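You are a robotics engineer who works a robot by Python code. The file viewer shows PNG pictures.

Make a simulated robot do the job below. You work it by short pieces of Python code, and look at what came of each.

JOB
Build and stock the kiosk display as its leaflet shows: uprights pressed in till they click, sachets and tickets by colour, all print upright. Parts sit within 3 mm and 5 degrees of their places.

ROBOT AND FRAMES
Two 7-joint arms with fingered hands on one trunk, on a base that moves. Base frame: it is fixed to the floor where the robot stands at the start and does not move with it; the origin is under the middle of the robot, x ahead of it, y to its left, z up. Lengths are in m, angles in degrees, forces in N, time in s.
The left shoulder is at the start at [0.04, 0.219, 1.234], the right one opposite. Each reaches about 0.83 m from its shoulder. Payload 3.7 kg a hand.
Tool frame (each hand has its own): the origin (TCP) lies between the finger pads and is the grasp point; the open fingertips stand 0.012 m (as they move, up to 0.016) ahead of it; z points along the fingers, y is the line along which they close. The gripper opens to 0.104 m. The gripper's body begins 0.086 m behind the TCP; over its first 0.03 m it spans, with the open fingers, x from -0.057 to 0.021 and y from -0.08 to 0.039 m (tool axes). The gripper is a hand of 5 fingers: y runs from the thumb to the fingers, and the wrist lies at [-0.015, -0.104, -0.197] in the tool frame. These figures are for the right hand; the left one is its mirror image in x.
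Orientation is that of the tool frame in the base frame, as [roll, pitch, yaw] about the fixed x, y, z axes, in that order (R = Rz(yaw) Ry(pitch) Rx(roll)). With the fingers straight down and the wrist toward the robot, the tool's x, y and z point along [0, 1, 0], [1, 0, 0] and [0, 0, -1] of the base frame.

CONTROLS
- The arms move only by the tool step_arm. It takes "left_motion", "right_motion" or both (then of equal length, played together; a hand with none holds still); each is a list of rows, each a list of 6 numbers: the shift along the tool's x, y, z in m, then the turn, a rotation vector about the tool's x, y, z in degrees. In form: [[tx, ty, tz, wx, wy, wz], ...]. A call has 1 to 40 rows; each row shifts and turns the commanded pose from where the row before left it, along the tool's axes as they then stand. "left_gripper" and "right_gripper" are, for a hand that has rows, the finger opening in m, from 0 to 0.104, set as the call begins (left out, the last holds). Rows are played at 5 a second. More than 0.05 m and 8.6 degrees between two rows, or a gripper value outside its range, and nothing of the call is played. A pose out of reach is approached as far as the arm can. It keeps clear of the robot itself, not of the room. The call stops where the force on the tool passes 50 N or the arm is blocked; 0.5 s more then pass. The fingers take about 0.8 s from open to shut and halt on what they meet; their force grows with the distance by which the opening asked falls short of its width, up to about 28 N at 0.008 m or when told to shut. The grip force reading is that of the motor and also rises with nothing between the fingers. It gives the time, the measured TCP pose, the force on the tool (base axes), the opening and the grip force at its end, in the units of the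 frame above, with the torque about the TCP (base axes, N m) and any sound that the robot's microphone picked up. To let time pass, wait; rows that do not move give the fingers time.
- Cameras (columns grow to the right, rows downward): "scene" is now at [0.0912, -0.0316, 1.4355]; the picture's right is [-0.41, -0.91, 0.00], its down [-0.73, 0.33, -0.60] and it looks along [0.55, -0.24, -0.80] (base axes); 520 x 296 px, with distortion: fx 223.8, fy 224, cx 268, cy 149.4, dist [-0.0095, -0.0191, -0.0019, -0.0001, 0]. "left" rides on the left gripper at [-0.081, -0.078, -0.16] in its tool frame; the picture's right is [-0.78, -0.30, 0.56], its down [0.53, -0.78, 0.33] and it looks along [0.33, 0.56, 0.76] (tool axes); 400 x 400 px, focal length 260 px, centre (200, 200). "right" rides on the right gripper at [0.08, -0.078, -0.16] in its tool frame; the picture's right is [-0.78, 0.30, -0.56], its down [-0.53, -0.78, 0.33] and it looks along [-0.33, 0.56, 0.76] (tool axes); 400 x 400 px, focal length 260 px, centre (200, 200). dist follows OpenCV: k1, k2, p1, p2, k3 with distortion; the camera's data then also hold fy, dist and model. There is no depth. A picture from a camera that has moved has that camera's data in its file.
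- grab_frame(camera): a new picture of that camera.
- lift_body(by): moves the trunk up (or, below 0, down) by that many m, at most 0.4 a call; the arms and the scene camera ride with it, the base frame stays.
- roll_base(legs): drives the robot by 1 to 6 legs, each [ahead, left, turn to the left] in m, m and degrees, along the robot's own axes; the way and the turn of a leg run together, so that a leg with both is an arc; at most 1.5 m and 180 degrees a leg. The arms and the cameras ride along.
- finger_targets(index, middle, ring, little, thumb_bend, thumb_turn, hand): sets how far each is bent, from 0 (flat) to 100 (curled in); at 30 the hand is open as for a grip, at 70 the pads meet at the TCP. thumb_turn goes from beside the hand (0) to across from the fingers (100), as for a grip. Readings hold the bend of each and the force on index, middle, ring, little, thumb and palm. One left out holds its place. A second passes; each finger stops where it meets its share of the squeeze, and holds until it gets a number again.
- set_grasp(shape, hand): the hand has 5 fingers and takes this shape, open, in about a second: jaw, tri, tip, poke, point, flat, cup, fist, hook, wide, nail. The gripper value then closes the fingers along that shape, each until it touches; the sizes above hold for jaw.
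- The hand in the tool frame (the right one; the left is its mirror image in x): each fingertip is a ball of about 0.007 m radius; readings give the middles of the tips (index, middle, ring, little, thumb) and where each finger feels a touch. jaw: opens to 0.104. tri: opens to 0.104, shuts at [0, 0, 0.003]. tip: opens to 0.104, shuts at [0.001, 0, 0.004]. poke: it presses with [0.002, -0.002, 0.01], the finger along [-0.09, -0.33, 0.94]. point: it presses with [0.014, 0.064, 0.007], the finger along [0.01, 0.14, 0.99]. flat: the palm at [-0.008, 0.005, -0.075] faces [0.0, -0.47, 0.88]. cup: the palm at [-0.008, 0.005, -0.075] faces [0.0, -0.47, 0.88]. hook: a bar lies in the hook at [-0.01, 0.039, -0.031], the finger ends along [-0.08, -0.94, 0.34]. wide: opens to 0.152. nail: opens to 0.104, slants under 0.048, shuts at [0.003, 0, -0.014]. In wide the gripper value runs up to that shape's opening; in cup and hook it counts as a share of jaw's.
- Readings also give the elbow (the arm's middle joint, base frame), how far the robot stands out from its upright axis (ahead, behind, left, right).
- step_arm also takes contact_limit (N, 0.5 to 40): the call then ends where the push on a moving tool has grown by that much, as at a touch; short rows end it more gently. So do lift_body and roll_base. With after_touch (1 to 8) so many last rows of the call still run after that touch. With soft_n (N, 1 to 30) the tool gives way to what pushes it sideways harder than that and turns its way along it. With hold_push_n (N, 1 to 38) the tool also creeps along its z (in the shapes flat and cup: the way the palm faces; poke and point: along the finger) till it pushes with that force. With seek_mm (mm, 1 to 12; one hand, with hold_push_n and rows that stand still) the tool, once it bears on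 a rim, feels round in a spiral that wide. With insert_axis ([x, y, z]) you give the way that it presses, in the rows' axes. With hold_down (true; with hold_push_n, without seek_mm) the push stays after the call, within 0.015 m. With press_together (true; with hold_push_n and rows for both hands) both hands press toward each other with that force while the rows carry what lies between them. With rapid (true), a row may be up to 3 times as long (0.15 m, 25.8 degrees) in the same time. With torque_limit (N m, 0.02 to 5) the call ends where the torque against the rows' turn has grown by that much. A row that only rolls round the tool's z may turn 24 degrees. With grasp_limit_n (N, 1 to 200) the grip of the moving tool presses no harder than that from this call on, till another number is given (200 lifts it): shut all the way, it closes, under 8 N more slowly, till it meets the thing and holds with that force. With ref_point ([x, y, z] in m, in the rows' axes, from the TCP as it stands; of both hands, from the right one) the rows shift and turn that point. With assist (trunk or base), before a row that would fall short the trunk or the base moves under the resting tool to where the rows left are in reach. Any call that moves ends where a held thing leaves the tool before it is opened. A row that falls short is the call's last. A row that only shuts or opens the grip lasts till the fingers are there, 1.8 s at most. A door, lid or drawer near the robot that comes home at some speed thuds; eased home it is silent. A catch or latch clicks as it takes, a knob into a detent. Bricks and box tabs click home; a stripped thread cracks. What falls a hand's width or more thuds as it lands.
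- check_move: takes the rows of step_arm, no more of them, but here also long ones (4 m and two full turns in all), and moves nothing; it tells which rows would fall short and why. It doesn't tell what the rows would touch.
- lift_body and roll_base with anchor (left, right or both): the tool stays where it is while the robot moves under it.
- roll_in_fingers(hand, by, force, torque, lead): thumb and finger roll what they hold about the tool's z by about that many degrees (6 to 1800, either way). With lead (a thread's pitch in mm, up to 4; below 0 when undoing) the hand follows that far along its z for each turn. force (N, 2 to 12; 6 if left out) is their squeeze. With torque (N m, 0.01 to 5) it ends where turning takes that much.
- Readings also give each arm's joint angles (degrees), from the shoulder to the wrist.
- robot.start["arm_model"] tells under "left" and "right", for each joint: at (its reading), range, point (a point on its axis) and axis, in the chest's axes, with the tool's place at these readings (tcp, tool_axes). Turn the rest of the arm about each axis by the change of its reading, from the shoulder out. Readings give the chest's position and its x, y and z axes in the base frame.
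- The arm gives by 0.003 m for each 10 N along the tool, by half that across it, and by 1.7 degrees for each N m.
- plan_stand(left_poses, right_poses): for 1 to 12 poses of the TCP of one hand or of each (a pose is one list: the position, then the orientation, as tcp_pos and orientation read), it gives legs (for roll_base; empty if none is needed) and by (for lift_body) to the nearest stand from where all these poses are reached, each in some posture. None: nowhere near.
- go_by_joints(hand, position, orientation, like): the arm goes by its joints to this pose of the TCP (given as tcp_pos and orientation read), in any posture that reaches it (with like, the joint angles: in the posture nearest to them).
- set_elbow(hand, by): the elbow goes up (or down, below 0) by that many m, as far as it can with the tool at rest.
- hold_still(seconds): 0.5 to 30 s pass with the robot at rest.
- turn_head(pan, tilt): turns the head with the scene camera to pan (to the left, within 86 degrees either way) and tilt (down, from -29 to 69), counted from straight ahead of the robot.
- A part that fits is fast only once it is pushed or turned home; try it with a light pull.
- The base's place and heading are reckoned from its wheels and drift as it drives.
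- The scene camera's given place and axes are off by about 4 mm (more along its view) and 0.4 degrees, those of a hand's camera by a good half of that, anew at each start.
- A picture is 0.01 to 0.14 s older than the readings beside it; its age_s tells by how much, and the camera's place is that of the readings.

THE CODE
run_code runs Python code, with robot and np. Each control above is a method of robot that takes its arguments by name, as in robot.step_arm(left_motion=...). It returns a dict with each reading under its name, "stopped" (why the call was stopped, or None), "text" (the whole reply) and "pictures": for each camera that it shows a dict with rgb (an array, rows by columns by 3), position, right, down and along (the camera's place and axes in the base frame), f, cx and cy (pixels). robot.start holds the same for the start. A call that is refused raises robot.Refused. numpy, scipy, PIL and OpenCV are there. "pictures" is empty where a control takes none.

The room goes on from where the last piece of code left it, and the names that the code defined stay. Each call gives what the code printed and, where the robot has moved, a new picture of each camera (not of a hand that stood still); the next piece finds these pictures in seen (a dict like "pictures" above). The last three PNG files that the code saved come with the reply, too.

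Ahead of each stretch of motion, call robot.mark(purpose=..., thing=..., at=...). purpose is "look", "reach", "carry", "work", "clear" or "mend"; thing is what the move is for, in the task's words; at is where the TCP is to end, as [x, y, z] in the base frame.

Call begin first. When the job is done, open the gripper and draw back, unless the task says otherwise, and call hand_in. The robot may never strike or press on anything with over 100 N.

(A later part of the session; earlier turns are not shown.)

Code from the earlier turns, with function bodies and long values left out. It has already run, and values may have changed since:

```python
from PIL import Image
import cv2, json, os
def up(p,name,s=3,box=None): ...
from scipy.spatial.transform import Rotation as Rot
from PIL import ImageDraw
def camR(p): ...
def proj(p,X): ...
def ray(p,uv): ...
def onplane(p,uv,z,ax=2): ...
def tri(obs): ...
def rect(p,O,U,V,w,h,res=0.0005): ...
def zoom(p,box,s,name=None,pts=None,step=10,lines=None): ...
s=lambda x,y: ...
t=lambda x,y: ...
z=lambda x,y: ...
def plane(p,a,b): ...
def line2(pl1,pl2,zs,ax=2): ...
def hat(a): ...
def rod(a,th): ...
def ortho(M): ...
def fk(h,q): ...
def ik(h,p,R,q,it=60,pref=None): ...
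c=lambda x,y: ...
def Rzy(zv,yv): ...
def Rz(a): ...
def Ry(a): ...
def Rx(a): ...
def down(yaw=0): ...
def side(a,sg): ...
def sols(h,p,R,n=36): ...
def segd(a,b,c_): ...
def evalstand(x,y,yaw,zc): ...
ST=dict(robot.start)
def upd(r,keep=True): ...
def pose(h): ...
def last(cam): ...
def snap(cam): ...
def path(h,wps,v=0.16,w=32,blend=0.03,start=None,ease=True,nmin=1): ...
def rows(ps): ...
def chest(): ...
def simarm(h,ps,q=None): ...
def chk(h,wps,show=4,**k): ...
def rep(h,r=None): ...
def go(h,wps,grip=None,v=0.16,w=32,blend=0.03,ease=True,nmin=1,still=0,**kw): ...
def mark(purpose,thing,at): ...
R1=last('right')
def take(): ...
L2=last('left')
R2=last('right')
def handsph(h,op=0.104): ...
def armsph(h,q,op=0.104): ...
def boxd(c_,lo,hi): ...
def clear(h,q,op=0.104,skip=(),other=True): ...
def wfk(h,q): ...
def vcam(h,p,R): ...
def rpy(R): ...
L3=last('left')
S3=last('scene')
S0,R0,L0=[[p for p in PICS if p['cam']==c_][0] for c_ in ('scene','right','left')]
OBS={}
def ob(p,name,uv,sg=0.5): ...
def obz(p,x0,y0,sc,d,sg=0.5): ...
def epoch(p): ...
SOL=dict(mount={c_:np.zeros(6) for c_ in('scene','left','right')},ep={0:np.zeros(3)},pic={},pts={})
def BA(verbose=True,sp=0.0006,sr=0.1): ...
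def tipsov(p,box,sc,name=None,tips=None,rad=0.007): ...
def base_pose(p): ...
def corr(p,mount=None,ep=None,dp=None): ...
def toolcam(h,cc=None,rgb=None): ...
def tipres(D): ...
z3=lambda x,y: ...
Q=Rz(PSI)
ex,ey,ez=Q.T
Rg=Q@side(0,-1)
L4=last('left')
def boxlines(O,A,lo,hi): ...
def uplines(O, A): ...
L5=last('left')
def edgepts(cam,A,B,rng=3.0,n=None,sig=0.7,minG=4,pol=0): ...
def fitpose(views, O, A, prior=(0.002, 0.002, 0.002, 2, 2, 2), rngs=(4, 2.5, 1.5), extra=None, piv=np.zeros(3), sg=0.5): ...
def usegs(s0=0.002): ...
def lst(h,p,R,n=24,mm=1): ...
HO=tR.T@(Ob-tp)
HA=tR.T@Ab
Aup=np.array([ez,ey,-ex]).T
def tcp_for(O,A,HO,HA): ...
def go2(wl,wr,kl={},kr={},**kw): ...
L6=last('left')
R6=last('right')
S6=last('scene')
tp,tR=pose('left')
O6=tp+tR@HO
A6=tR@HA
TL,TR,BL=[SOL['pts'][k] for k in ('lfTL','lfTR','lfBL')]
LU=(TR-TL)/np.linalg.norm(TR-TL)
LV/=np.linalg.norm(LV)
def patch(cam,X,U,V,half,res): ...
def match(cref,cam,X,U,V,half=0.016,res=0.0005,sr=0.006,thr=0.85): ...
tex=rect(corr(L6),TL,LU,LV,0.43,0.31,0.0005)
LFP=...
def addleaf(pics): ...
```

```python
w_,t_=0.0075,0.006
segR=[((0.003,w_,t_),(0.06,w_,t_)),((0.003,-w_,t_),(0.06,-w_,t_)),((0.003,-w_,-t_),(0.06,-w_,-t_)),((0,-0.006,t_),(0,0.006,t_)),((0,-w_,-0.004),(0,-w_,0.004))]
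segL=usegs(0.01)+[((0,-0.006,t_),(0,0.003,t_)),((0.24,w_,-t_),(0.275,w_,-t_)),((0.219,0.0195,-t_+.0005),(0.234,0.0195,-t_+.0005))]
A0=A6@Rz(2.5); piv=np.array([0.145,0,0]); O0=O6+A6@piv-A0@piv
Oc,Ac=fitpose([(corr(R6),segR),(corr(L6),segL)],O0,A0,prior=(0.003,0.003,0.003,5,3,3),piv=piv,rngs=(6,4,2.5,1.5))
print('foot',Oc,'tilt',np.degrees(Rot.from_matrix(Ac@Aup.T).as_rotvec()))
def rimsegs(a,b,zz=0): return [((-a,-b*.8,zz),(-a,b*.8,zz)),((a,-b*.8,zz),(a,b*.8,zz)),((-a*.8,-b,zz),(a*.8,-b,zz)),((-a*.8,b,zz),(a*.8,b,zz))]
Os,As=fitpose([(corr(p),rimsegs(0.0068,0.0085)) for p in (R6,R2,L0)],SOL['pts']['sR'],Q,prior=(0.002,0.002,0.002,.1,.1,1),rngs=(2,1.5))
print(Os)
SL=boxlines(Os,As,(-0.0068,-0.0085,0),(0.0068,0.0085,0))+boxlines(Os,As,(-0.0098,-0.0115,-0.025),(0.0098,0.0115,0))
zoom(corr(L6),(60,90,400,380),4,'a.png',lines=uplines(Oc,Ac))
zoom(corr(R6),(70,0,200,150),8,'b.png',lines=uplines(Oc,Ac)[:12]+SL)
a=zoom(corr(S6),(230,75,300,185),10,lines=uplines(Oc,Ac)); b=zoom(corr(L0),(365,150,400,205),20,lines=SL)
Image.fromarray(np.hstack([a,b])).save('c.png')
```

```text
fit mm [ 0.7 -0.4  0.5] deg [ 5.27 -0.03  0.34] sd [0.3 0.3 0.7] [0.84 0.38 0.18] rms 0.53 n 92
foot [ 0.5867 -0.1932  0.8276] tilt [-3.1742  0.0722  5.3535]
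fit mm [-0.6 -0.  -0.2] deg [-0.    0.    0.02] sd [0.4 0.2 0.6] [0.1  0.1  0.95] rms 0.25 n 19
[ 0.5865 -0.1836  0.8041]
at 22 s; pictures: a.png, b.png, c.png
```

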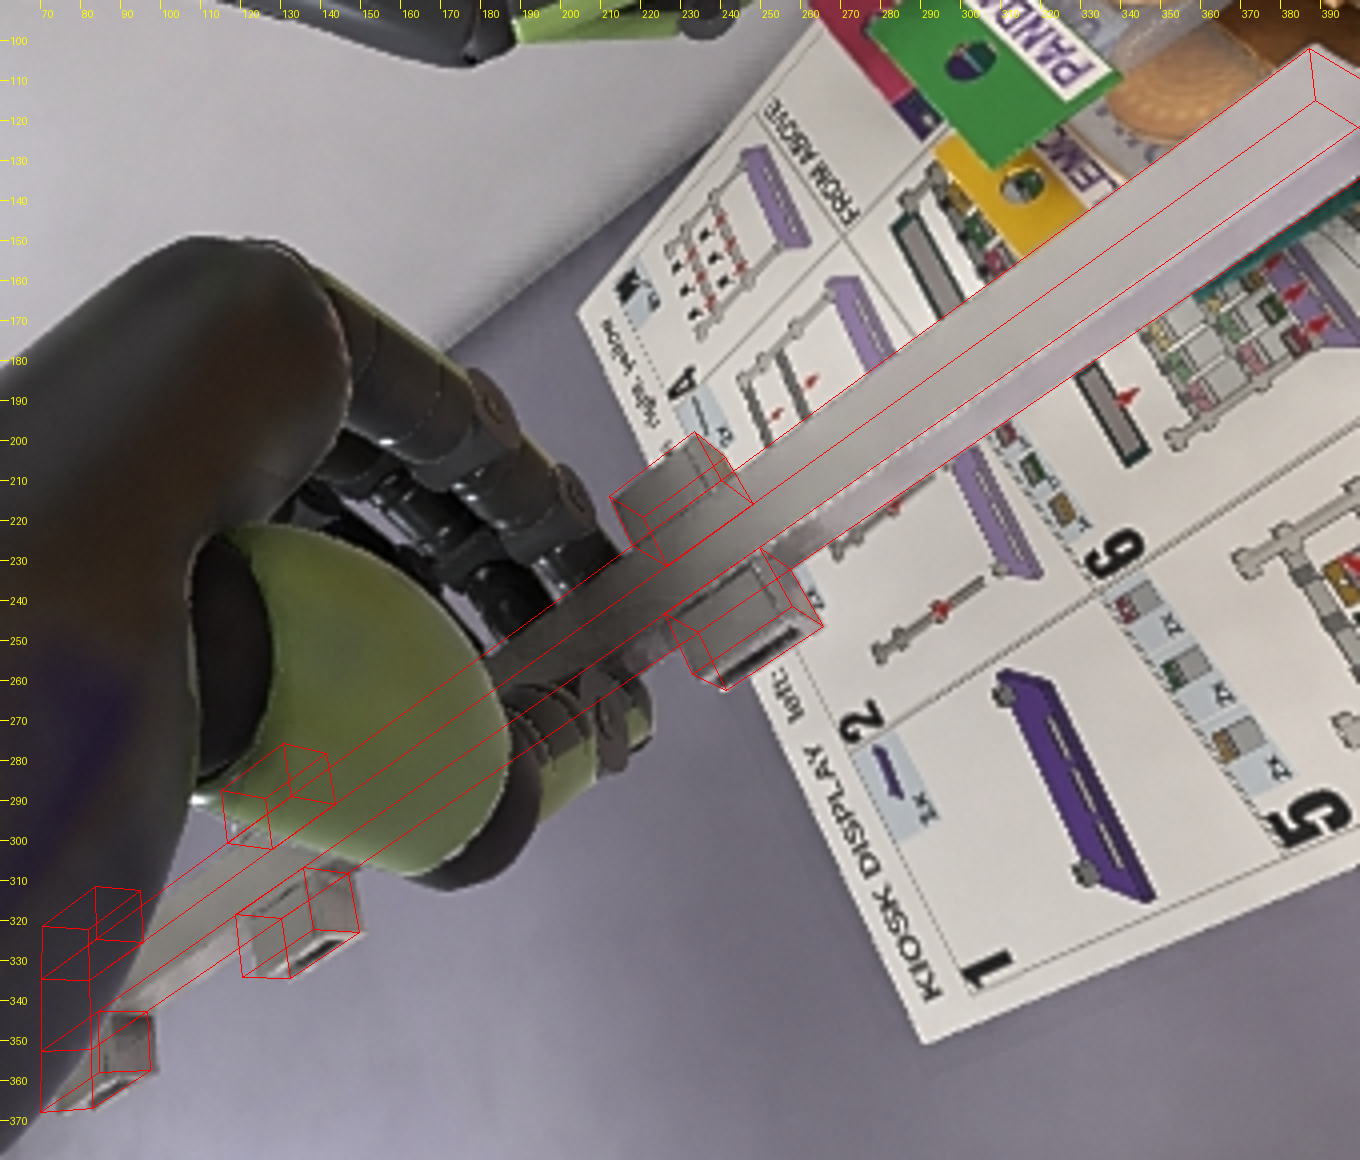

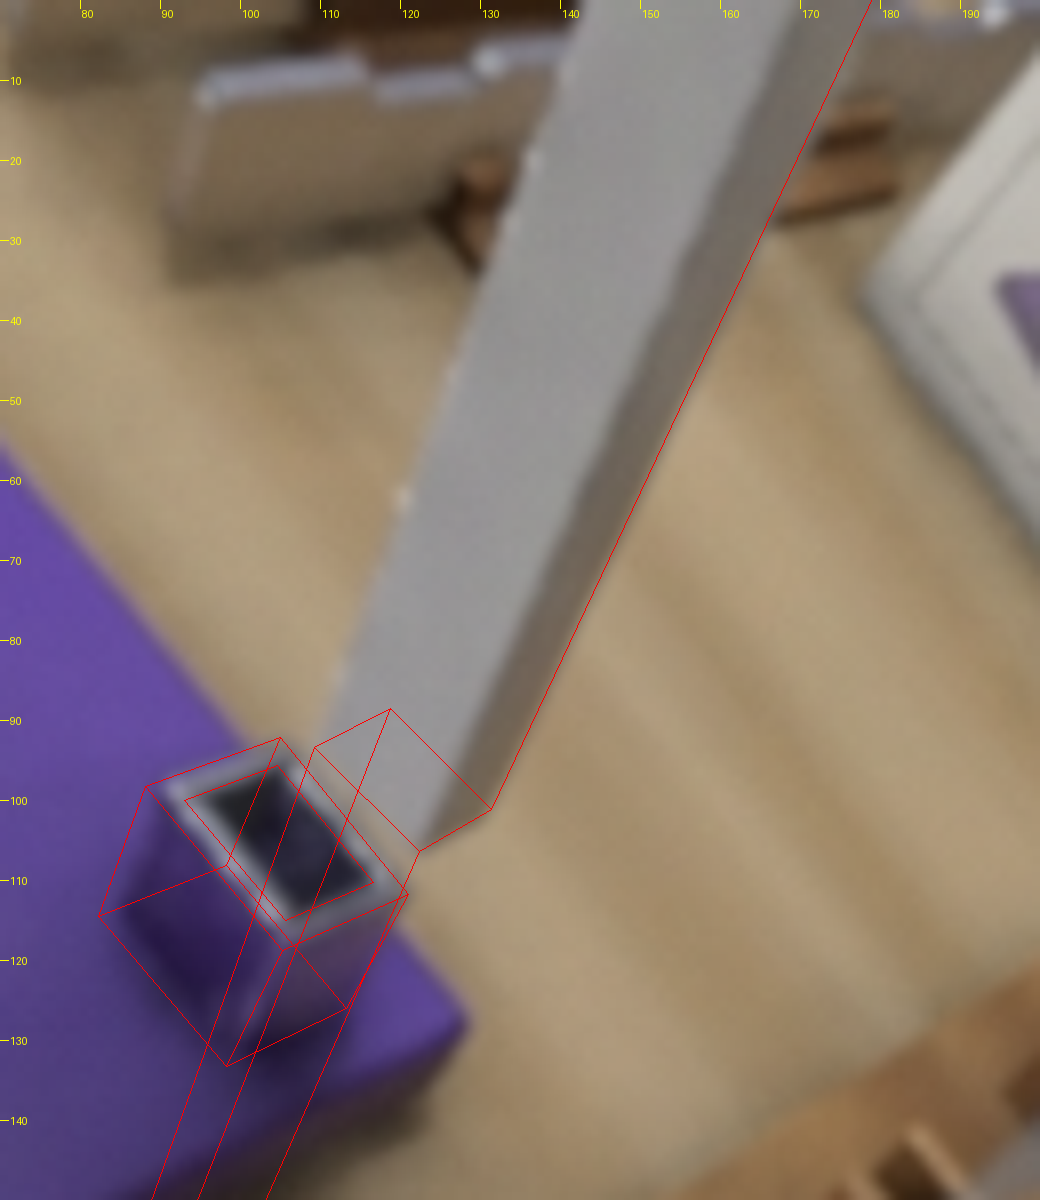

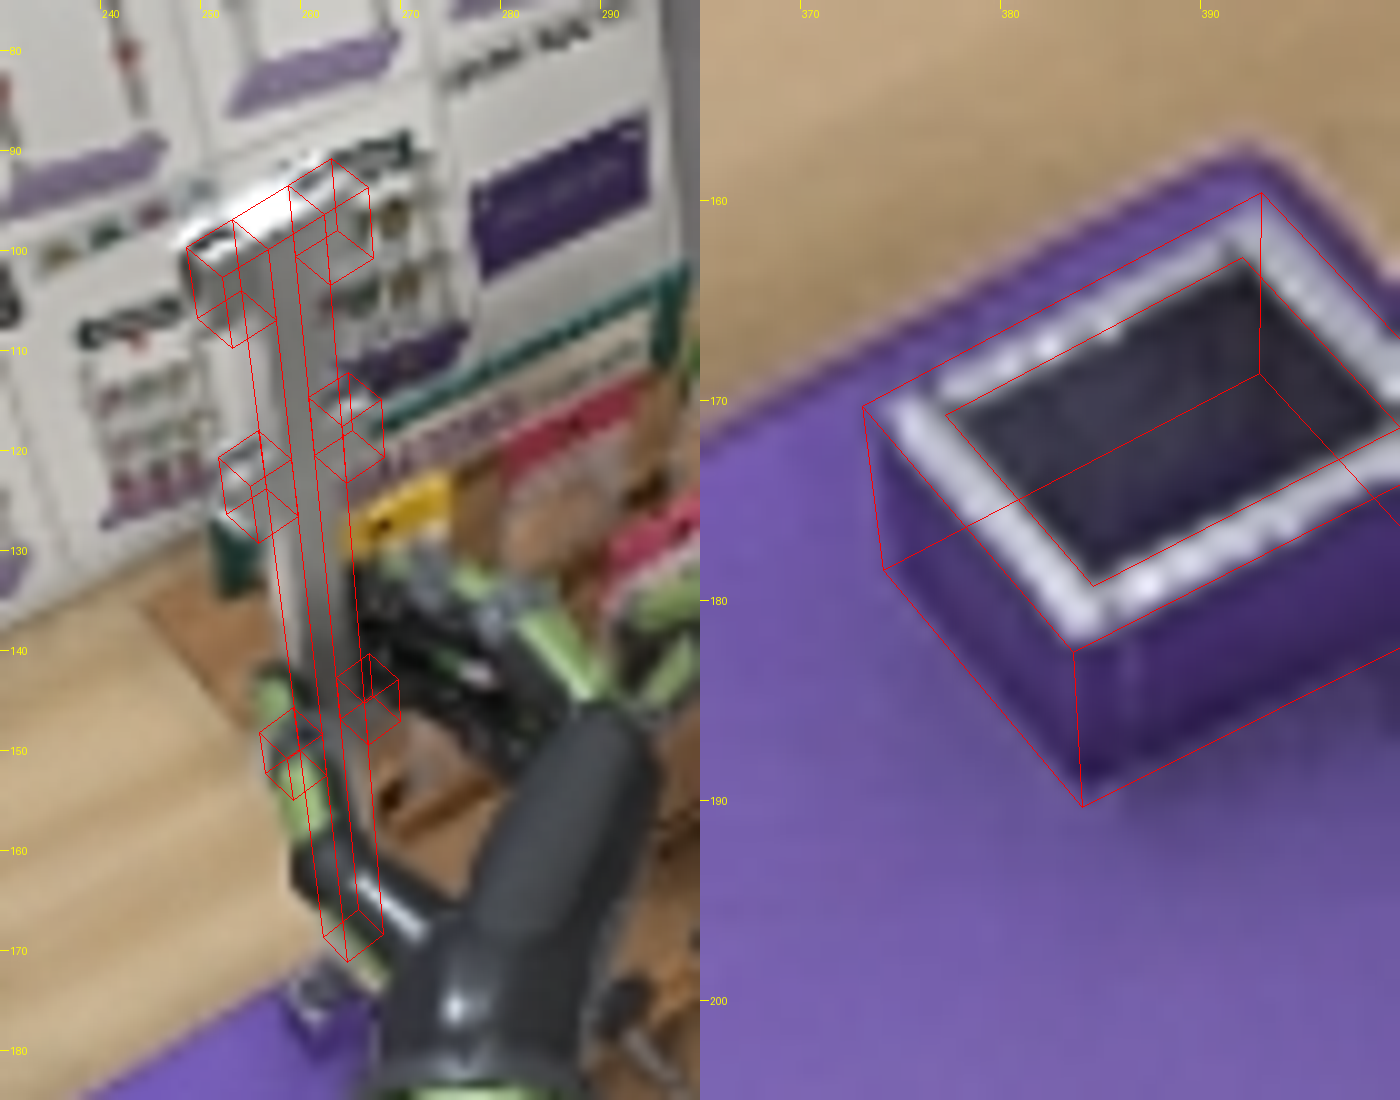

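```python
def zoom(p,box,s,name=None,pts=None,step=10,lines=None,col='red'):
    x0,y0,x1,y1=box
    im=Image.fromarray(p['rgb']).crop(box).resize(((x1-x0)*s,(y1-y0)*s),Image.BICUBIC)
    d=ImageDraw.Draw(im)
    for x in range((x0//step+1)*step,x1,step):
        d.line([( (x-x0)*s,0),((x-x0)*s,8)],fill='yellow'); d.text(((x-x0)*s+2,8),str(x),fill='yellow')
    for y in range((y0//step+1)*step,y1,step):
        d.line([(0,(y-y0)*s),(8,(y-y0)*s)],fill='yellow'); d.text((10,(y-y0)*s-5),str(y),fill='yellow')
    if pts is not None:
        for X in pts:
            u,v=proj(p,X); u=(u-x0)*s; v=(v-y0)*s
            d.ellipse([u-2,v-2,u+2,v+2],outline=col)
    for A,B in (lines or []):
        da=(A-p['position'])@p['along'];db=(B-p['position'])@p['along']
        if max(da,db)<0.05: continue
        if da<0.05: A=A+(B-A)*(0.05-da)/(db-da)
        if db<0.05: B=B+(A-B)*(0.05-db)/(da-db)
        a=proj(p,A);b=proj(p,B)
        d.line([((a[0]-x0)*s,(a[1]-y0)*s),((b[0]-x0)*s,(b[1]-y0)*s)],fill=col)
    if name: im.save(name)
    return im
def around(cam,X,r,sc,name=None,**k):
    u,v=proj(cam,np.array(X,float)).round().astype(int); return zoom(cam,(int(u-r),int(v-r),int(u+r),int(v+r)),sc,name,**k)
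def hcat(ims,name):
    H=max(i.height for i in ims); o=Image.new('RGB',(sum(i.width for i in ims),H)); x=0
    for i in ims: o.paste(i,(x,0)); x+=i.width
    o.save(name)
sR=Os.copy()
tp,tR=pose('left'); HO=tR.T@(Oc-tp); HA=tR.T@Ac
pH,RH=tcp_for(sR+[0,0,0.004],Aup,HO,HA)
mark('carry','first upright',pH)
go('left',[(pH+[0,0,0.008],RH),(pH,RH)],v=0.04,w=10,blend=0.005)
```

```text
left t 23.4 stop: None p [0.5834, -0.1836, 0.9544] o [-90.8, -85.4, -95.6] F [0.4, 0.9, -0.6] M [-0.01, -0.01, 0.02] w 0.0078 g 27.7 ff [16.3, 7.5, 2.6, 0.1, 26.6, 0.1] 
   q [41.6, 0.1, -96.4, 95.1, -46.1, -67.7, -4.2] E [0.4918, 0.2205, 0.9956]
   >> left joints allow a turn about the tool's z of: [70.0, -60.0]
at 23 s; pictures: scene, left
```

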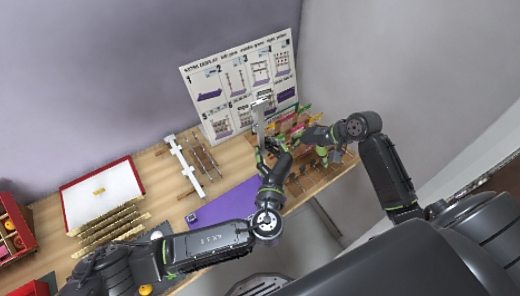

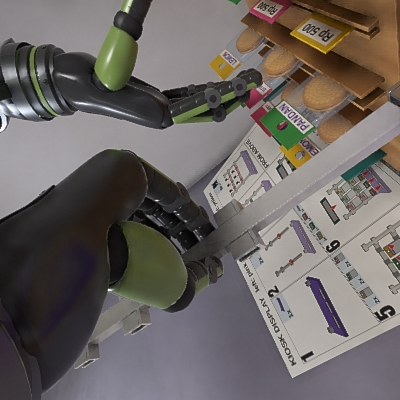

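```python
take();L7=last('left');R7=snap('right')
addleaf([L7]); SOL['pic'][R7['id']]=SOL['pic'][R6['id']]; R7['pos0'],R7['M0']=base_pose(R6)
print(R7['position']-R6['position'])
BA(False,sp=0.0006,sr=0.08)
tp,tR=pose('left')
Oc,Ac=fitpose([(corr(R7),segR),(corr(L7),segL)],tp+tR@HO,tR@HA,prior=(0.002,0.002,0.002,3,2,2),piv=piv,rngs=(3,2,1.5))
print('foot-socket',Oc-sR,'tilt',np.degrees(Rot.from_matrix(Ac@Aup.T).as_rotvec()))
hcat([around(corr(R7),sR,35,10),around(corr(R7),sR,35,10,lines=uplines(Oc,Ac)[:12]+SL[:12])],'a.png')
```

```text
25 left 14; [-0.0001 -0.0001 -0.0001]
rms 0.4380914471389812
scene [ 0.3 -0.9  1.5] [ 0.3  -0.46 -0.35] sd [2.4 2.6 1.7] [0.18 0.17 0.12]
left [0.1 1.4 1.3] [-0.32  0.03 -0.1 ] sd [0.5 0.5 0.6] [0.07 0.09 0.09]
right [ 0.3  2.  -1.3] [-0.02  0.03 -0.13] sd [0.6 0.7 0.9] [0.12 0.11 0.08]
ep {0: array([0.0014, 0.001 , 0.0025])}
fit mm [-1.  -1.4 -2.3] deg [-4.39  0.9  -0.03] sd [0.2 0.5 0.8] [0.91 0.41 0.2 ] rms 0.49 n 118
foot-socket [-0.0009  0.0019  0.0053] tilt [ 0.411   0.9531 -4.1219]
at 23 s; pictures: a.png
```

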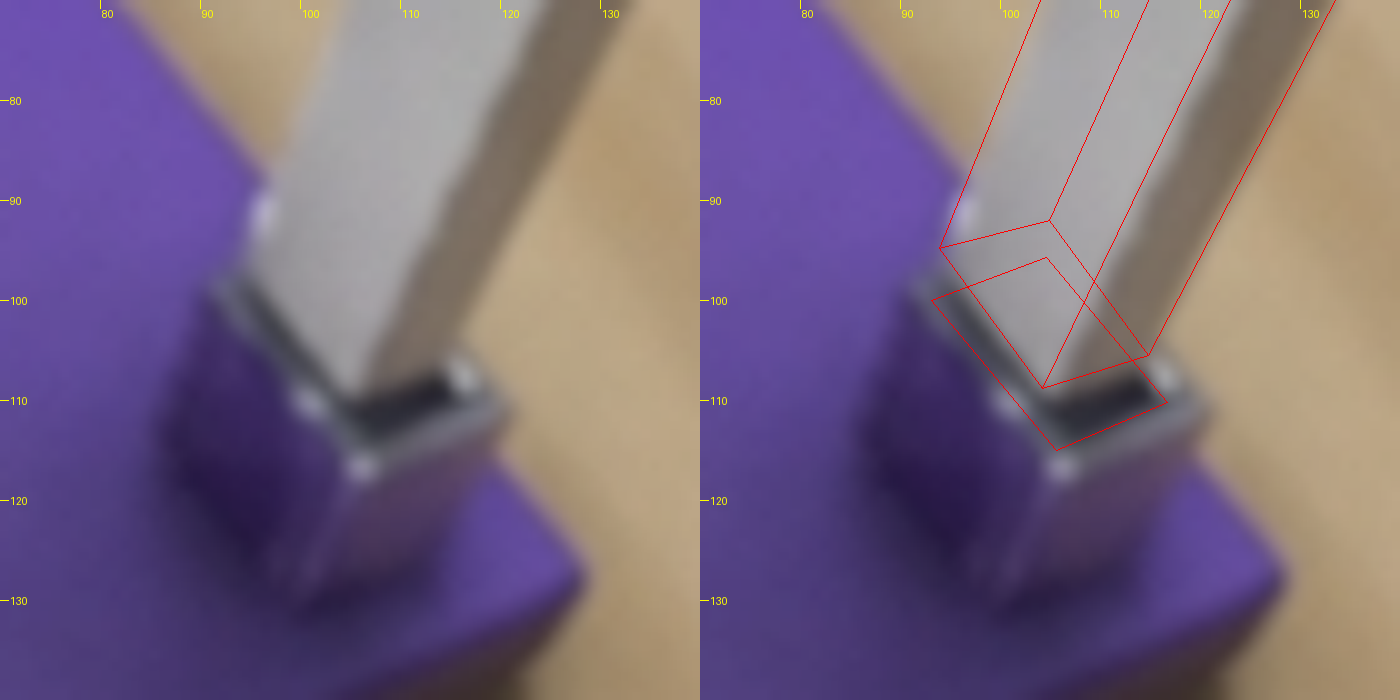

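```python
a=zoom(corr(L7),(350,75,400,150),12); b=zoom(corr(L7),(350,75,400,150),12,lines=uplines(Oc,Ac)[:12]+SL); hcat([a,b],'a.png')
hcat([zoom(L5,(205,190,280,275),9),zoom(L7,(205,190,280,275),9)],'b.png')
```

```text
at 23 s; pictures: a.png, b.png
```

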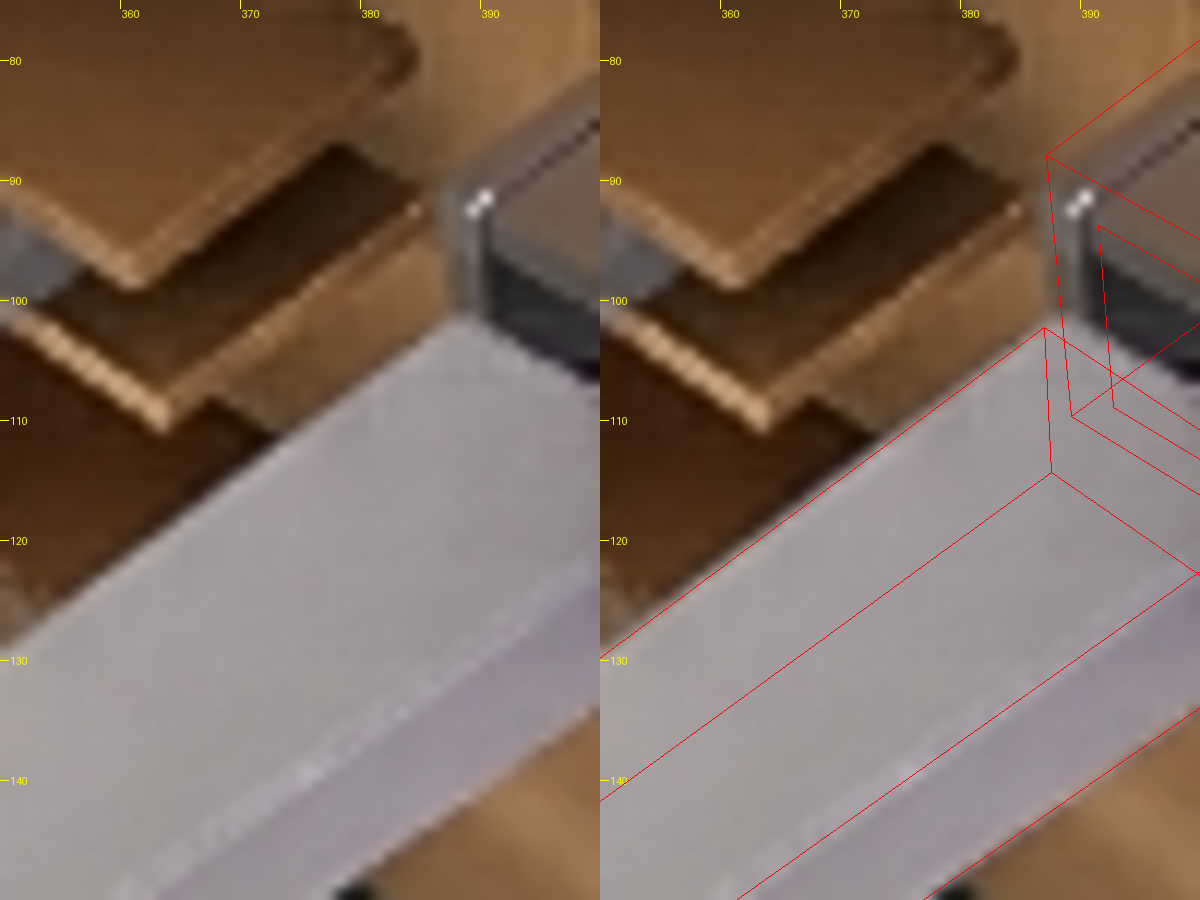

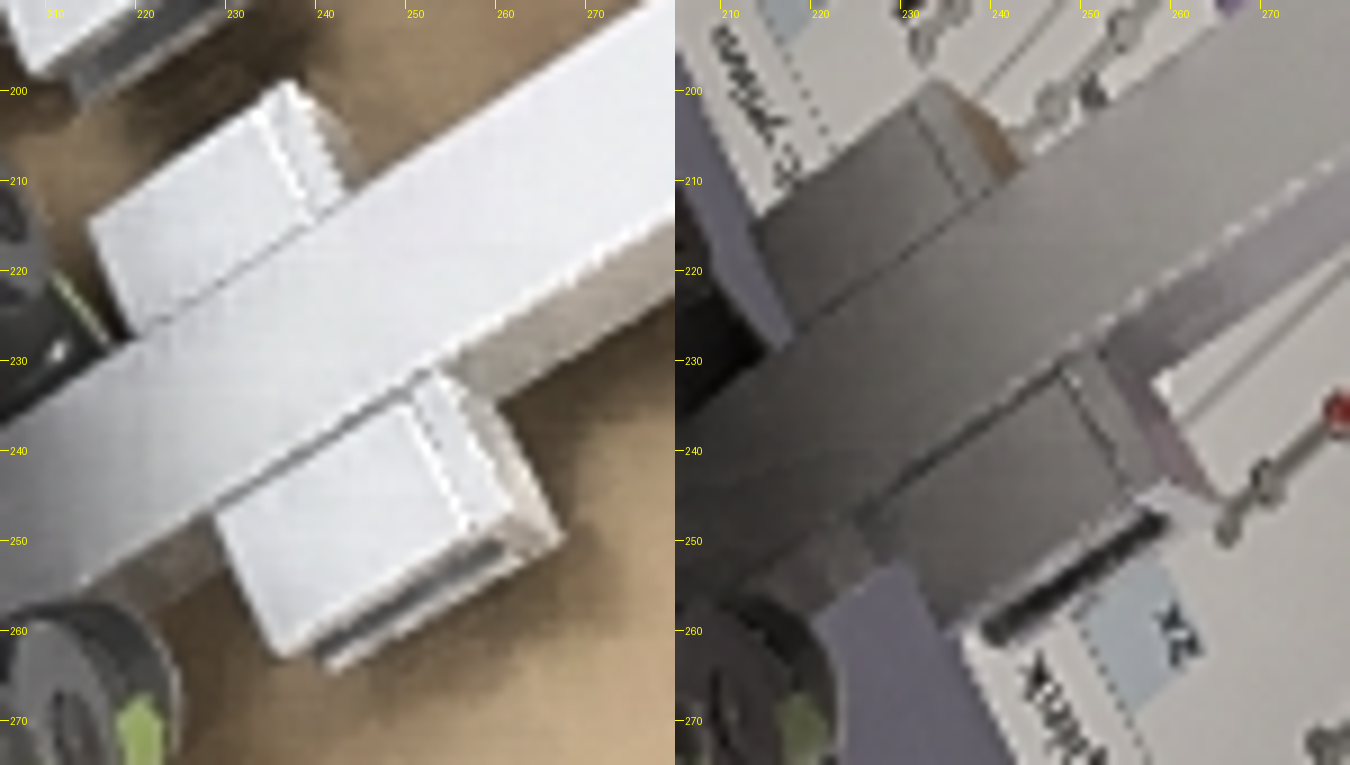

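```python
tp,tR=pose('left')
dR=Rot.from_rotvec([-0.35,-0.4,1.5],degrees=True).as_matrix()
foot=Oc; p1=foot+dR@(tp-foot)+[0.0007,-0.002,-0.001]; R1_=dR@tR
mark('work','first upright',p1+[0,0,-0.03])
go('left',[(p1,R1_),(p1+[0,0,-0.034],R1_)],v=0.015,w=5,blend=0.001,contact_limit=6)
```

```text
left t 26.9 stop: stopped in row 15 (left hand): the force on the tool changed by as much as was asked; the commanded pose now lies on the row's line, as far along as the tool got p [0.5836, -0.1856, 0.9256] o [-84.2, -85.6, -101.0] F [-0.8, -2.0, -1.9] M [-0.03, 0.01, -0.01] w 0.0073 g 28.0 ff [16.3, 6.9, 2.5, 0.0, 24.4, 0.1] 
   q [38.9, -1.2, -97.5, 89.1, -50.7, -66.8, 0.3] E [0.4797, 0.215, 0.9844]
   >> left joints allow a turn about the tool's z of: [70.0, -50.0]
   >> heard: snap
   >> stopped in row 15 (left hand): the force on the tool changed by as much as was asked; the commanded pose now lies on the row's line, as far along as the tool got
at 27 s; pictures: scene, left
```

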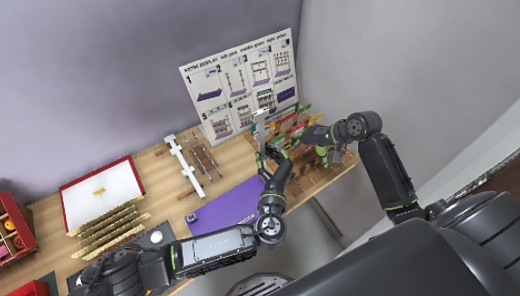

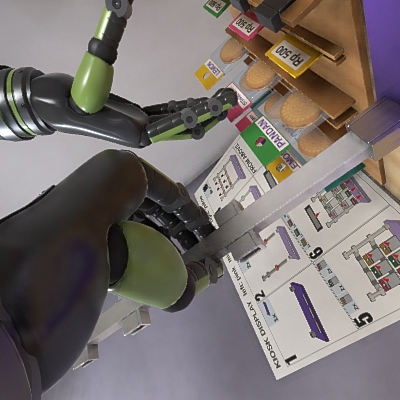

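```python
tp,tR=pose('left')
go('left',[(tp+[0,0,-0.005],tR)],v=0.008,ease=False,contact_limit=12)
tp2,tR=pose('left')
go('left',[(tp+[0,0,0.0025],tR)],v=0.006,ease=False,contact_limit=16)
```

```text
left t 28.0 stop: None p [0.5845, -0.1857, 0.9251] o [-79.3, -85.8, -106.0] F [-0.3, 0.2, 7.1] M [-0.02, -0.01, 0.0] w 0.0072 g 28.5 ff [16.8, 6.5, 1.6, 0.0, 24.7, 0.1] 
   q [38.8, -1.4, -97.6, 88.3, -51.5, -66.6, 0.9] E [0.4768, 0.2154, 0.9859]
   >> left joints allow a turn about the tool's z of: [70.0, -50.0]
left t 28.8 stop: None p [0.5842, -0.1856, 0.9256] o [-83.6, -85.7, -101.5] F [-0.1, -0.2, 1.1] M [0.0, 0.02, 0.03] w 0.0074 g 28.0 ff [17.1, 6.7, 1.5, 0.0, 24.9, 0.0] 
   q [38.7, -1.4, -97.4, 88.8, -51.0, -66.8, 0.4] E [0.4799, 0.2123, 0.9864]
   >> left joints allow a turn about the tool's z of: [70.0, -50.0]
at 29 s; pictures: scene
```

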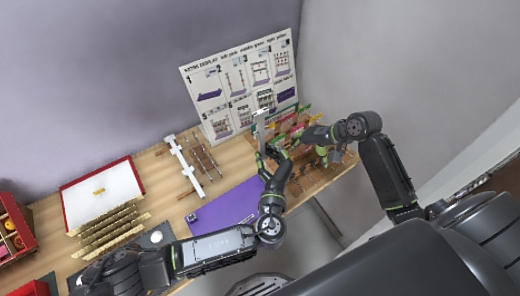

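```python
tp,tR=pose('left')
go('left',[(tp+[0,0,0.0035],tR)],v=0.008,ease=False,contact_limit=6)
```

```text
left t 29.6 stop: None p [0.5842, -0.1853, 0.9263] o [-87.2, -85.5, -98.1] F [1.9, -2.4, -5.2] M [0.03, 0.0, -0.03] w 0.0074 g 27.5 ff [17.4, 6.7, 1.5, 0.0, 24.4, 0.0] 
   q [38.7, -1.3, -97.3, 89.4, -50.6, -67.0, -0.3] E [0.4799, 0.2123, 0.9864]
   >> left joints allow a turn about the tool's z of: [70.0, -50.0]
at 30 s; pictures: scene
```

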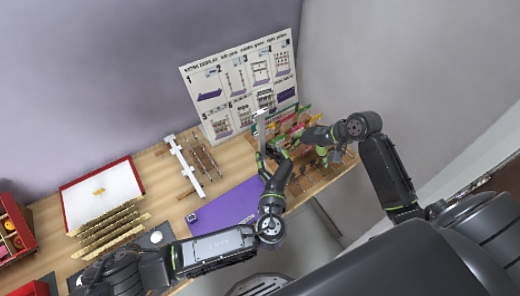

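```python
L8=snap('left');R8=snap('right')
tp,tR=pose('left')
mark('clear','first upright',tp+[-0.04,0,0])
r=upd(robot.step_arm(left_motion=[[-0.001,0,0,0,0,0],[0]*6],left_gripper=0.036)); rep('left',r)
tp,tR=pose('left')
wl=[(tp+[-0.045,0.003,0.003],tR),([0.555,-0.06,0.94],Q@side(75,-1)),([0.63,0.05,0.915],Q@side(42,-1))]
chk('left',wl)
mark('reach','second upright',[0.79,0.001,0.78])
go('left',wl,v=0.14)
```

```text
left t 30.6 stop: None p [0.584, -0.1852, 0.9285] o [-83.3, -85.5, -101.9] F [0.0, 0.0, 0.2] M [-0.01, 0.04, -0.02] w 0.036 g 0.1 ff [0.1, 0.0, 0.0, 0.0, 0.0, 0.0] 
   q [38.8, -1.1, -97.2, 89.6, -50.6, -66.9, -0.3] E [0.4807, 0.2155, 0.9853]
   >> left joints allow a turn about the tool's z of: [70.0, -50.0]
13 rows: every row is in reach
  q [ 39.  -1. -97.  89. -50. -67.  -0.] e0.000 E [0.479 0.215 0.987] W [ 0.397 -0.065  0.95 ]
  q [ 35.   4. -98. 103. -49. -74.  -4.] e0.000 E [0.469 0.248 0.972] W [ 0.357 -0.023  0.971]
  q [ 36.  25. -89. 126. -29. -72.  -1.] e0.000 E [0.491 0.361 0.997] W [0.406 0.082 1.028]
  q [ 47.  45. -80. 129.  12. -55.  -0.] e0.000 E [0.513 0.453 1.077] W [0.513 0.159 1.072]
left t 34.4 stop: None p [0.6288, 0.0498, 0.9134] o [179.7, -42.0, -2.2] F [0.1, 0.3, -0.3] M [0.03, -0.01, 0.01] w 0.0383 g 0.0 ff [0.0, 0.1, 0.0, 0.1, 0.0, 0.0] 
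   q [43.7, 45.0, -76.8, 128.8, 11.8, -54.9, -2.7] E [0.5035, 0.453, 1.0645]
   >> left joints allow a turn about the tool's z of: [240.0, -140.0]
at 34 s; pictures: scene, left
```

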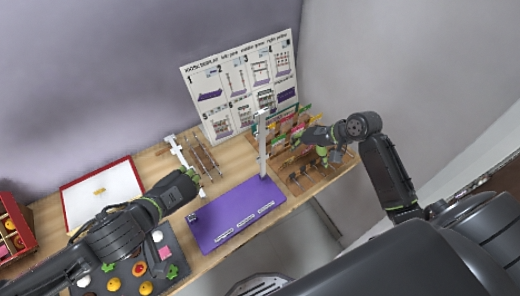

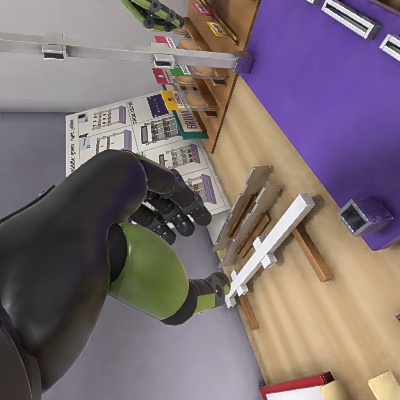

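```python
take();L9=last('left');S9=last('scene')
hcat([zoom(L9,(325,185,400,260),10),zoom(L0,(200,245,240,280),16)],'a.png')
zoom(L9,(0,0,400,130),4,'b.png')
zoom(L9,(205,150,345,335),6,'c.png')
```

```text
at 34 s; pictures: a.png, b.png, c.png
```

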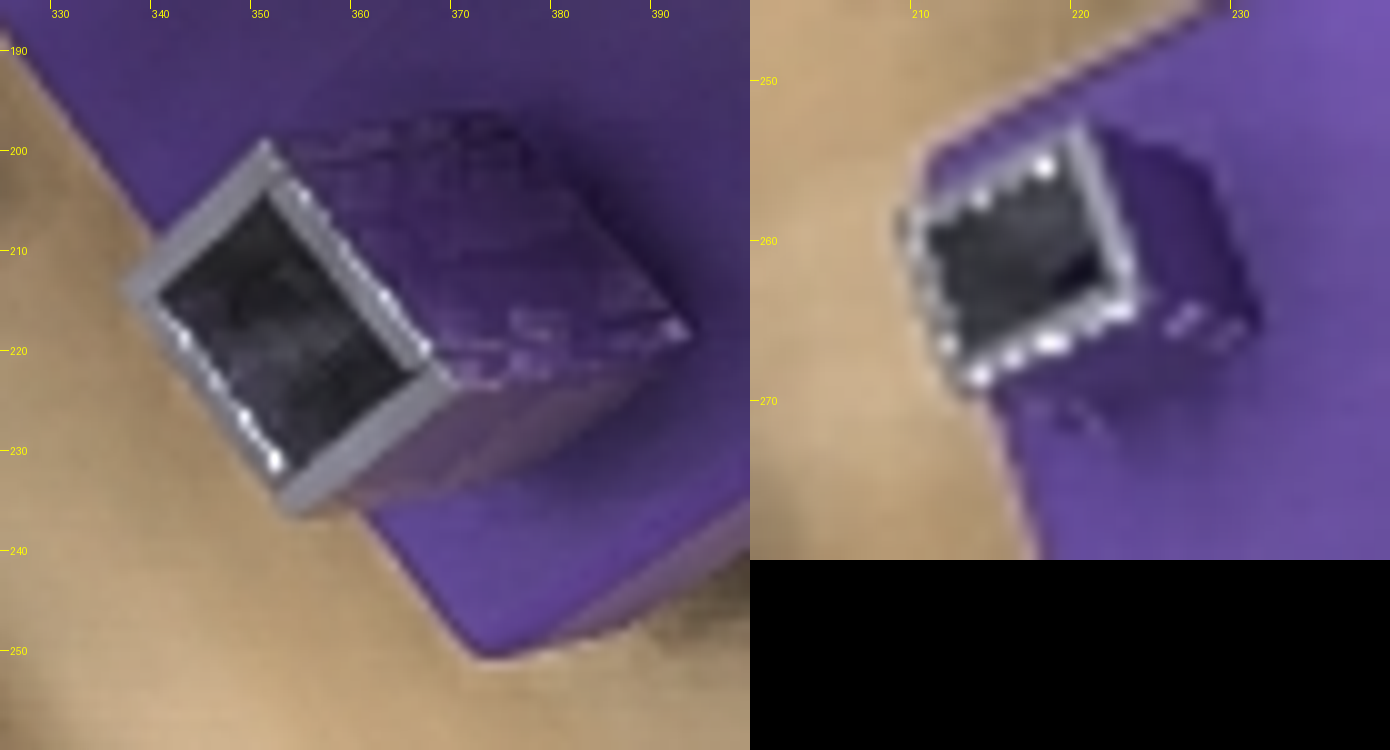

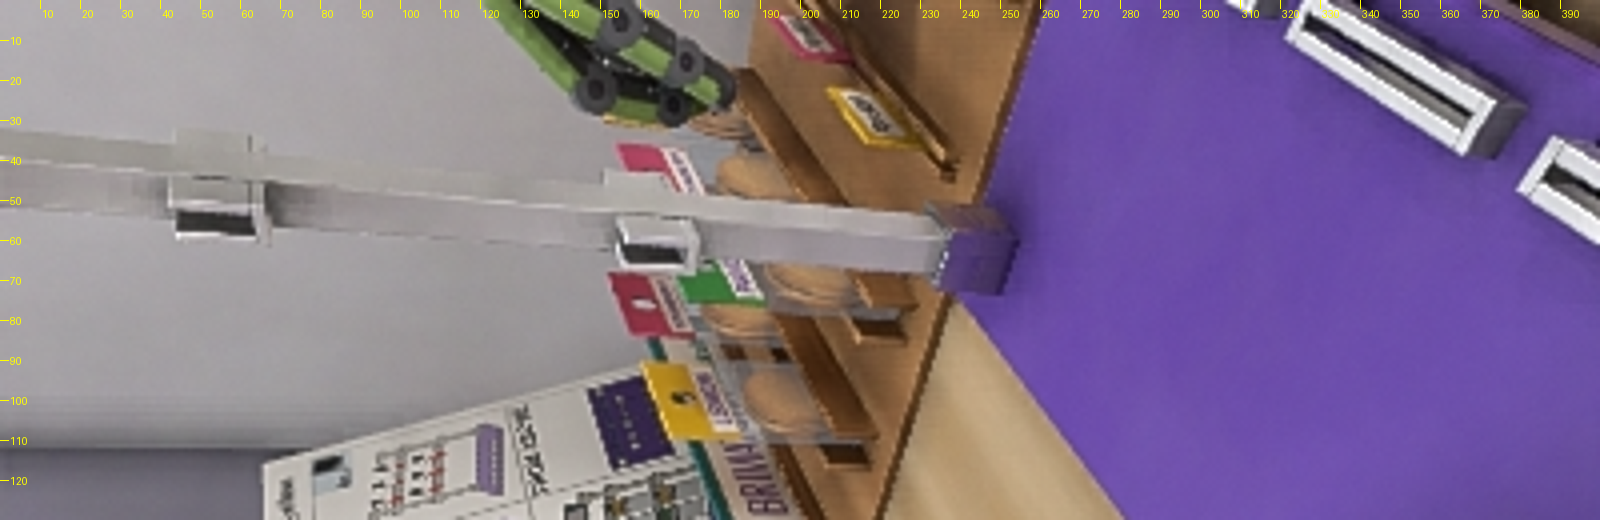

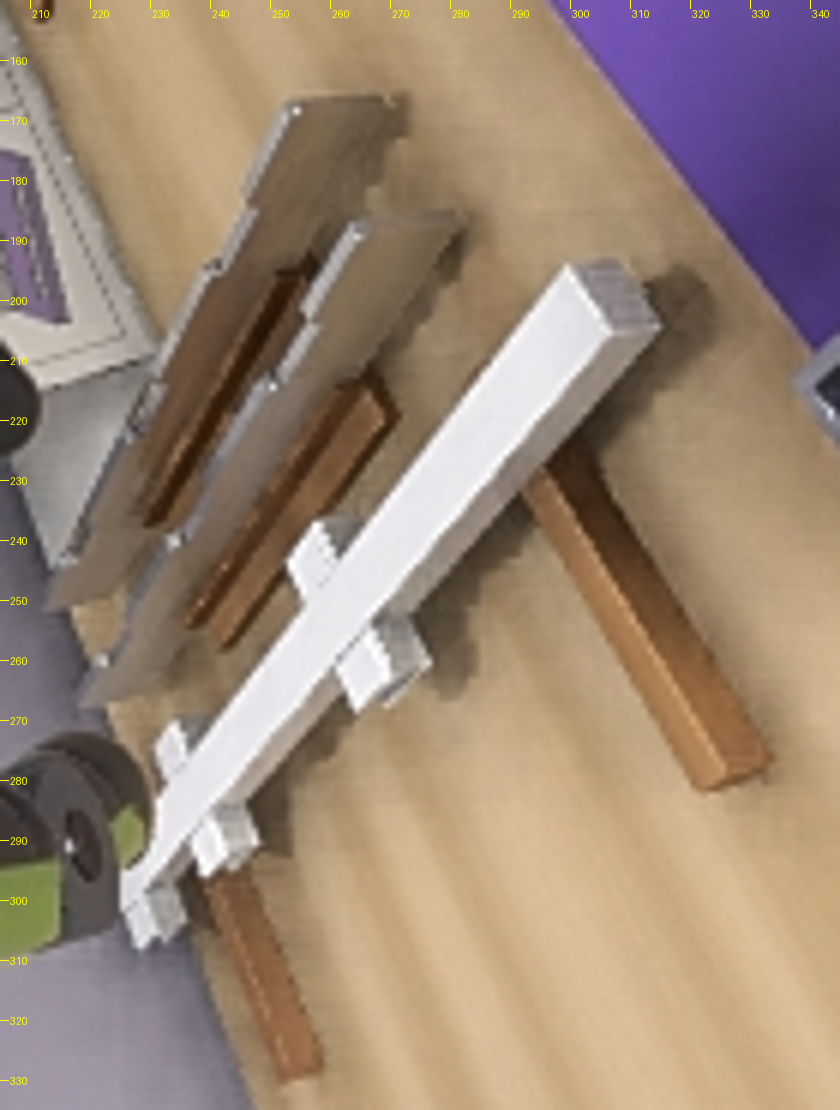

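```python
obz(L9,325,185,10,{'sLFR':(265,192),'sLFL':(418,370),'sLBL':(283,472),'sLBR':(157,298),'sL':(279,330)},0.4)
obz(L0,200-750/16,245,16,{'sLBL':(925,230),'sLBR':(1065,160),'sLFR':(1105,283),'sLFL':(965,358),'sL':(1014,258)},0.4)
obz(L9,205,150,6,{'u2R':(569,263),'u2L':(612,329),'u2cRf':(286,560),'u2cRn':(318,519),'u2cLf':(356,712),'b1n':(357,224),'b2n':(292,103)})
addleaf([L8,L9])
BA(['sL','sR','u2R','u2L','b1','b2'],sp=0.0006,sr=0.08)
sL=SOL['pts']['sL'].copy(); print(sL-sR,np.degrees(np.arctan2(-(sL-sR)[0],(sL-sR)[1])))
U2,A2=fitpose([(corr(L4),usegs()[:3]+[((0,-0.006,t_),(0,0.006,t_))]),(corr(L5),usegs()[:3]),(corr(L9),usegs()[:3]+[((0.13,-w_,t_),(0.21,-w_,t_)),((0.13,w_,-t_),(0.21,w_,-t_))]),(corr(L2),[((0.003,w_,t_),(0.10,w_,t_)),((0.13,w_,t_),(0.21,w_,t_))])],np.array([0.6447,0.0066,0.778]),Q,prior=(0.002,0.002,0.001,.5,.2,1),piv=piv,rngs=(2.5,1.5))
print(U2)
```

```text
27 left 17; 31 left 10; rms 0.4372182106087606
scene [-0.4 -1.5  2. ] [ 0.34 -0.49 -0.39] sd [2.3 2.6 1.7] [0.18 0.16 0.11]
left [0.1 0.9 1.3] [-0.26  0.04 -0.14] sd [0.5 0.4 0.6] [0.06 0.08 0.08]
right [ 0.4  1.9 -1.2] [-0.02  0.06 -0.14] sd [0.6 0.7 0.9] [0.12 0.11 0.07]
ep {0: array([0.0021, 0.0013, 0.0013])}
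u2R [ 0.6446 -0.0005  0.7841] [0.5 0.6 0.6] {13: (-0.0, -0.2), 8: (0.3, -0.1), 2: (-0.2, 0.3), 11: (0.0, -0.4), 16: (0.0, 0.1), 31: (-0.1, 0.2)}
u2L [0.6451 0.0142 0.7844] [0.5 0.6 0.7] {13: (0.3, 0.5), 8: (-0.2, -0.0), 2: (0.6, 0.7), 11: (-0.5, 0.2), 16: (-0.2, -0.5), 31: (-0.1, 0.1)}
b1n [ 0.678  -0.0427  0.7903] [0.5 0.6 0.7] {13: (-0.2, 0.2), 8: (-0.2, -0.7), 2: (0.1, -0.1), 16: (0.4, -0.5), 31: (0.5, 0.3)}
b2n [ 0.6772 -0.0776  0.7899] [0.5 0.6 0.6] {13: (-0.8, 0.3), 8: (0.6, 0.3), 2: (-0.1, 0.0), 7: (0.2, -0.0), 16: (0.8, -0.0), 21: (0.2, 0.1), 31: (-0.1, 0.8)}
sL [0.5959 0.065  0.8065] [0.8 0.6 1. ] {2: (-0.0, -0.1), 11: (-0.1, 0.1), 0: (-0.3, -0.6), 31: (0.1, -0.1)}
sR [ 0.5875 -0.1832  0.8042] [0.7 0.6 1.1] {2: (-0.2, 0.7), 11: (-0.2, 0.1), 0: (-0.3, -1.2), 1: (0.1, 0.2), 4: (0.4, 0.5), 7: (0.2, 0.0), 21: (0.1, -0.2)}
sRFL [ 0.577  -0.173   0.8064] [1.2 0.8 1.7] {21: (-0.8, 0.2), 7: (0.7, -0.7)}
sRFR [ 0.5765 -0.1945  0.8062] [1.  0.7 1.6] {21: (-0.3, 0.1), 7: (0.3, -0.3)}
sRBR [ 0.5974 -0.1947  0.8037] [1.3 0.7 1.7] {21: (0.7, -0.1), 7: (-0.7, 0.5)}
sRBL [ 0.5979 -0.1724  0.8027] [1.1 0.7 1.5] {21: (0.1, -0.0), 7: (-0.1, 0.1)}
sLFR [0.5893 0.0571 0.8066] [0.7 0.7 1. ] {31: (0.0, -0.0), 2: (-0.1, -0.0)}
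sLFL [0.5898 0.0735 0.806 ] [0.8 0.7 1. ] {31: (-0.0, 0.0), 2: (0.1, 0.0)}
sLBL [0.603  0.0728 0.807 ] [0.8 0.7 1.1] {31: (0.1, -0.1), 2: (-0.3, -0.2)}
sLBR [0.6023 0.0568 0.8068] [0.8 0.7 1.1] {31: (0.1, -0.2), 2: (-0.4, -0.3)}
[0.0095 0.2486 0.0024] -2.1833178010247667
fit mm [0.  0.3 0.5] deg [-1.35 -0.01 -0.11] sd [0.2 0.2 0.3] [0.81 0.15 0.13] rms 0.22 n 271
[0.6447 0.0071 0.7785]
at 34 s; pictures: none, as the robot has not moved
```

```python
g2=U2+0.146*ex+[0,0,0.002]
wl=[(g2+[-0.03,0.01,0.09],Q@side(8,-1)),(g2+[0,0,0.04],Rg),(g2+[0,0,0.018],Rg)]
chk('left',wl+[(g2,Rg)])
mark('reach','second upright',g2)
go('left',wl,grip=0.032,v=0.13,blend=0.02)
go('left',[(g2,Rg)],v=0.06,contact_limit=6)
mark('work','second upright',g2)
r=upd(robot.step_arm(left_motion=[[0]*6]*2,left_gripper=0.0)); rep('left',r); print(ST['left_fingertips'])
```

```text
11 rows: every row is in reach
  q [ 44.  45. -77. 128.  12. -54.  -3.] e0.000 E [0.505 0.453 1.067] W [0.513 0.16  1.07 ]
  q [ 53.  42. -78. 114.  36. -48. -10.] e0.000 E [0.534 0.434 1.091] W [0.587 0.146 1.076]
  q [ 65.  25. -80.  66.  92. -49. -50.] e0.000 E [0.581 0.338 1.113] W [0.763 0.114 1.057]
  q [ 61.   5. -73.  23. 105. -56. -80.] e0.000 E [0.569 0.23  1.09 ] W [0.81  0.105 0.978]
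left t 37.9 stop: None p [0.7906, 0.002, 0.7987] o [-179.8, -0.1, -2.2] F [-0.3, -0.1, -0.6] M [0.0, 0.0, 0.02] w 0.0309 g 0.1 ff [0.0, 0.0, 0.1, 0.1, 0.0, 0.0] 
   q [60.7, 10.2, -70.5, 35.1, 98.3, -56.5, -71.0] E [0.5754, 0.2583, 1.0851]
   >> left joints allow a turn about the tool's z of: [0.0, -30.0]
left t 39.3 stop: None p [0.7915, -0.0003, 0.7804] o [179.9, 0.2, -2.1] F [-0.4, 0.3, 0.1] M [0.01, -0.01, -0.02] w 0.0309 g 0.1 ff [0.0, 0.0, 0.1, 0.0, 0.0, 0.1] 
   q [60.2, 5.9, -68.5, 25.7, 99.8, -56.9, -77.7] E [0.5672, 0.2399, 1.0844]
   >> left joints allow a turn about the tool's z of: [0.0, -20.0]
left t 40.8 stop: None p [0.7926, 0.0008, 0.7812] o [179.9, 0.2, -2.1] F [0.7, -0.3, 0.9] M [-0.06, 0.03, -0.01] w 0.0075 g 28.0 ff [16.9, 5.1, 4.9, 0.0, 27.1, 0.0] 
   q [60.3, 5.9, -68.5, 25.8, 99.8, -56.9, -77.6] E [0.5695, 0.2365, 1.082]
   >> left joints allow a turn about the tool's z of: [0.0, -20.0]
[[-0.0099, 0.0083, 0.005], [0.0104, 0.01, 0.003], [0.0269, 0.0082, 0.0014], [0.043, 0.0072, -0.0117], [-0.0012, -0.015, 0.0028]]
at 41 s; pictures: scene, left
```

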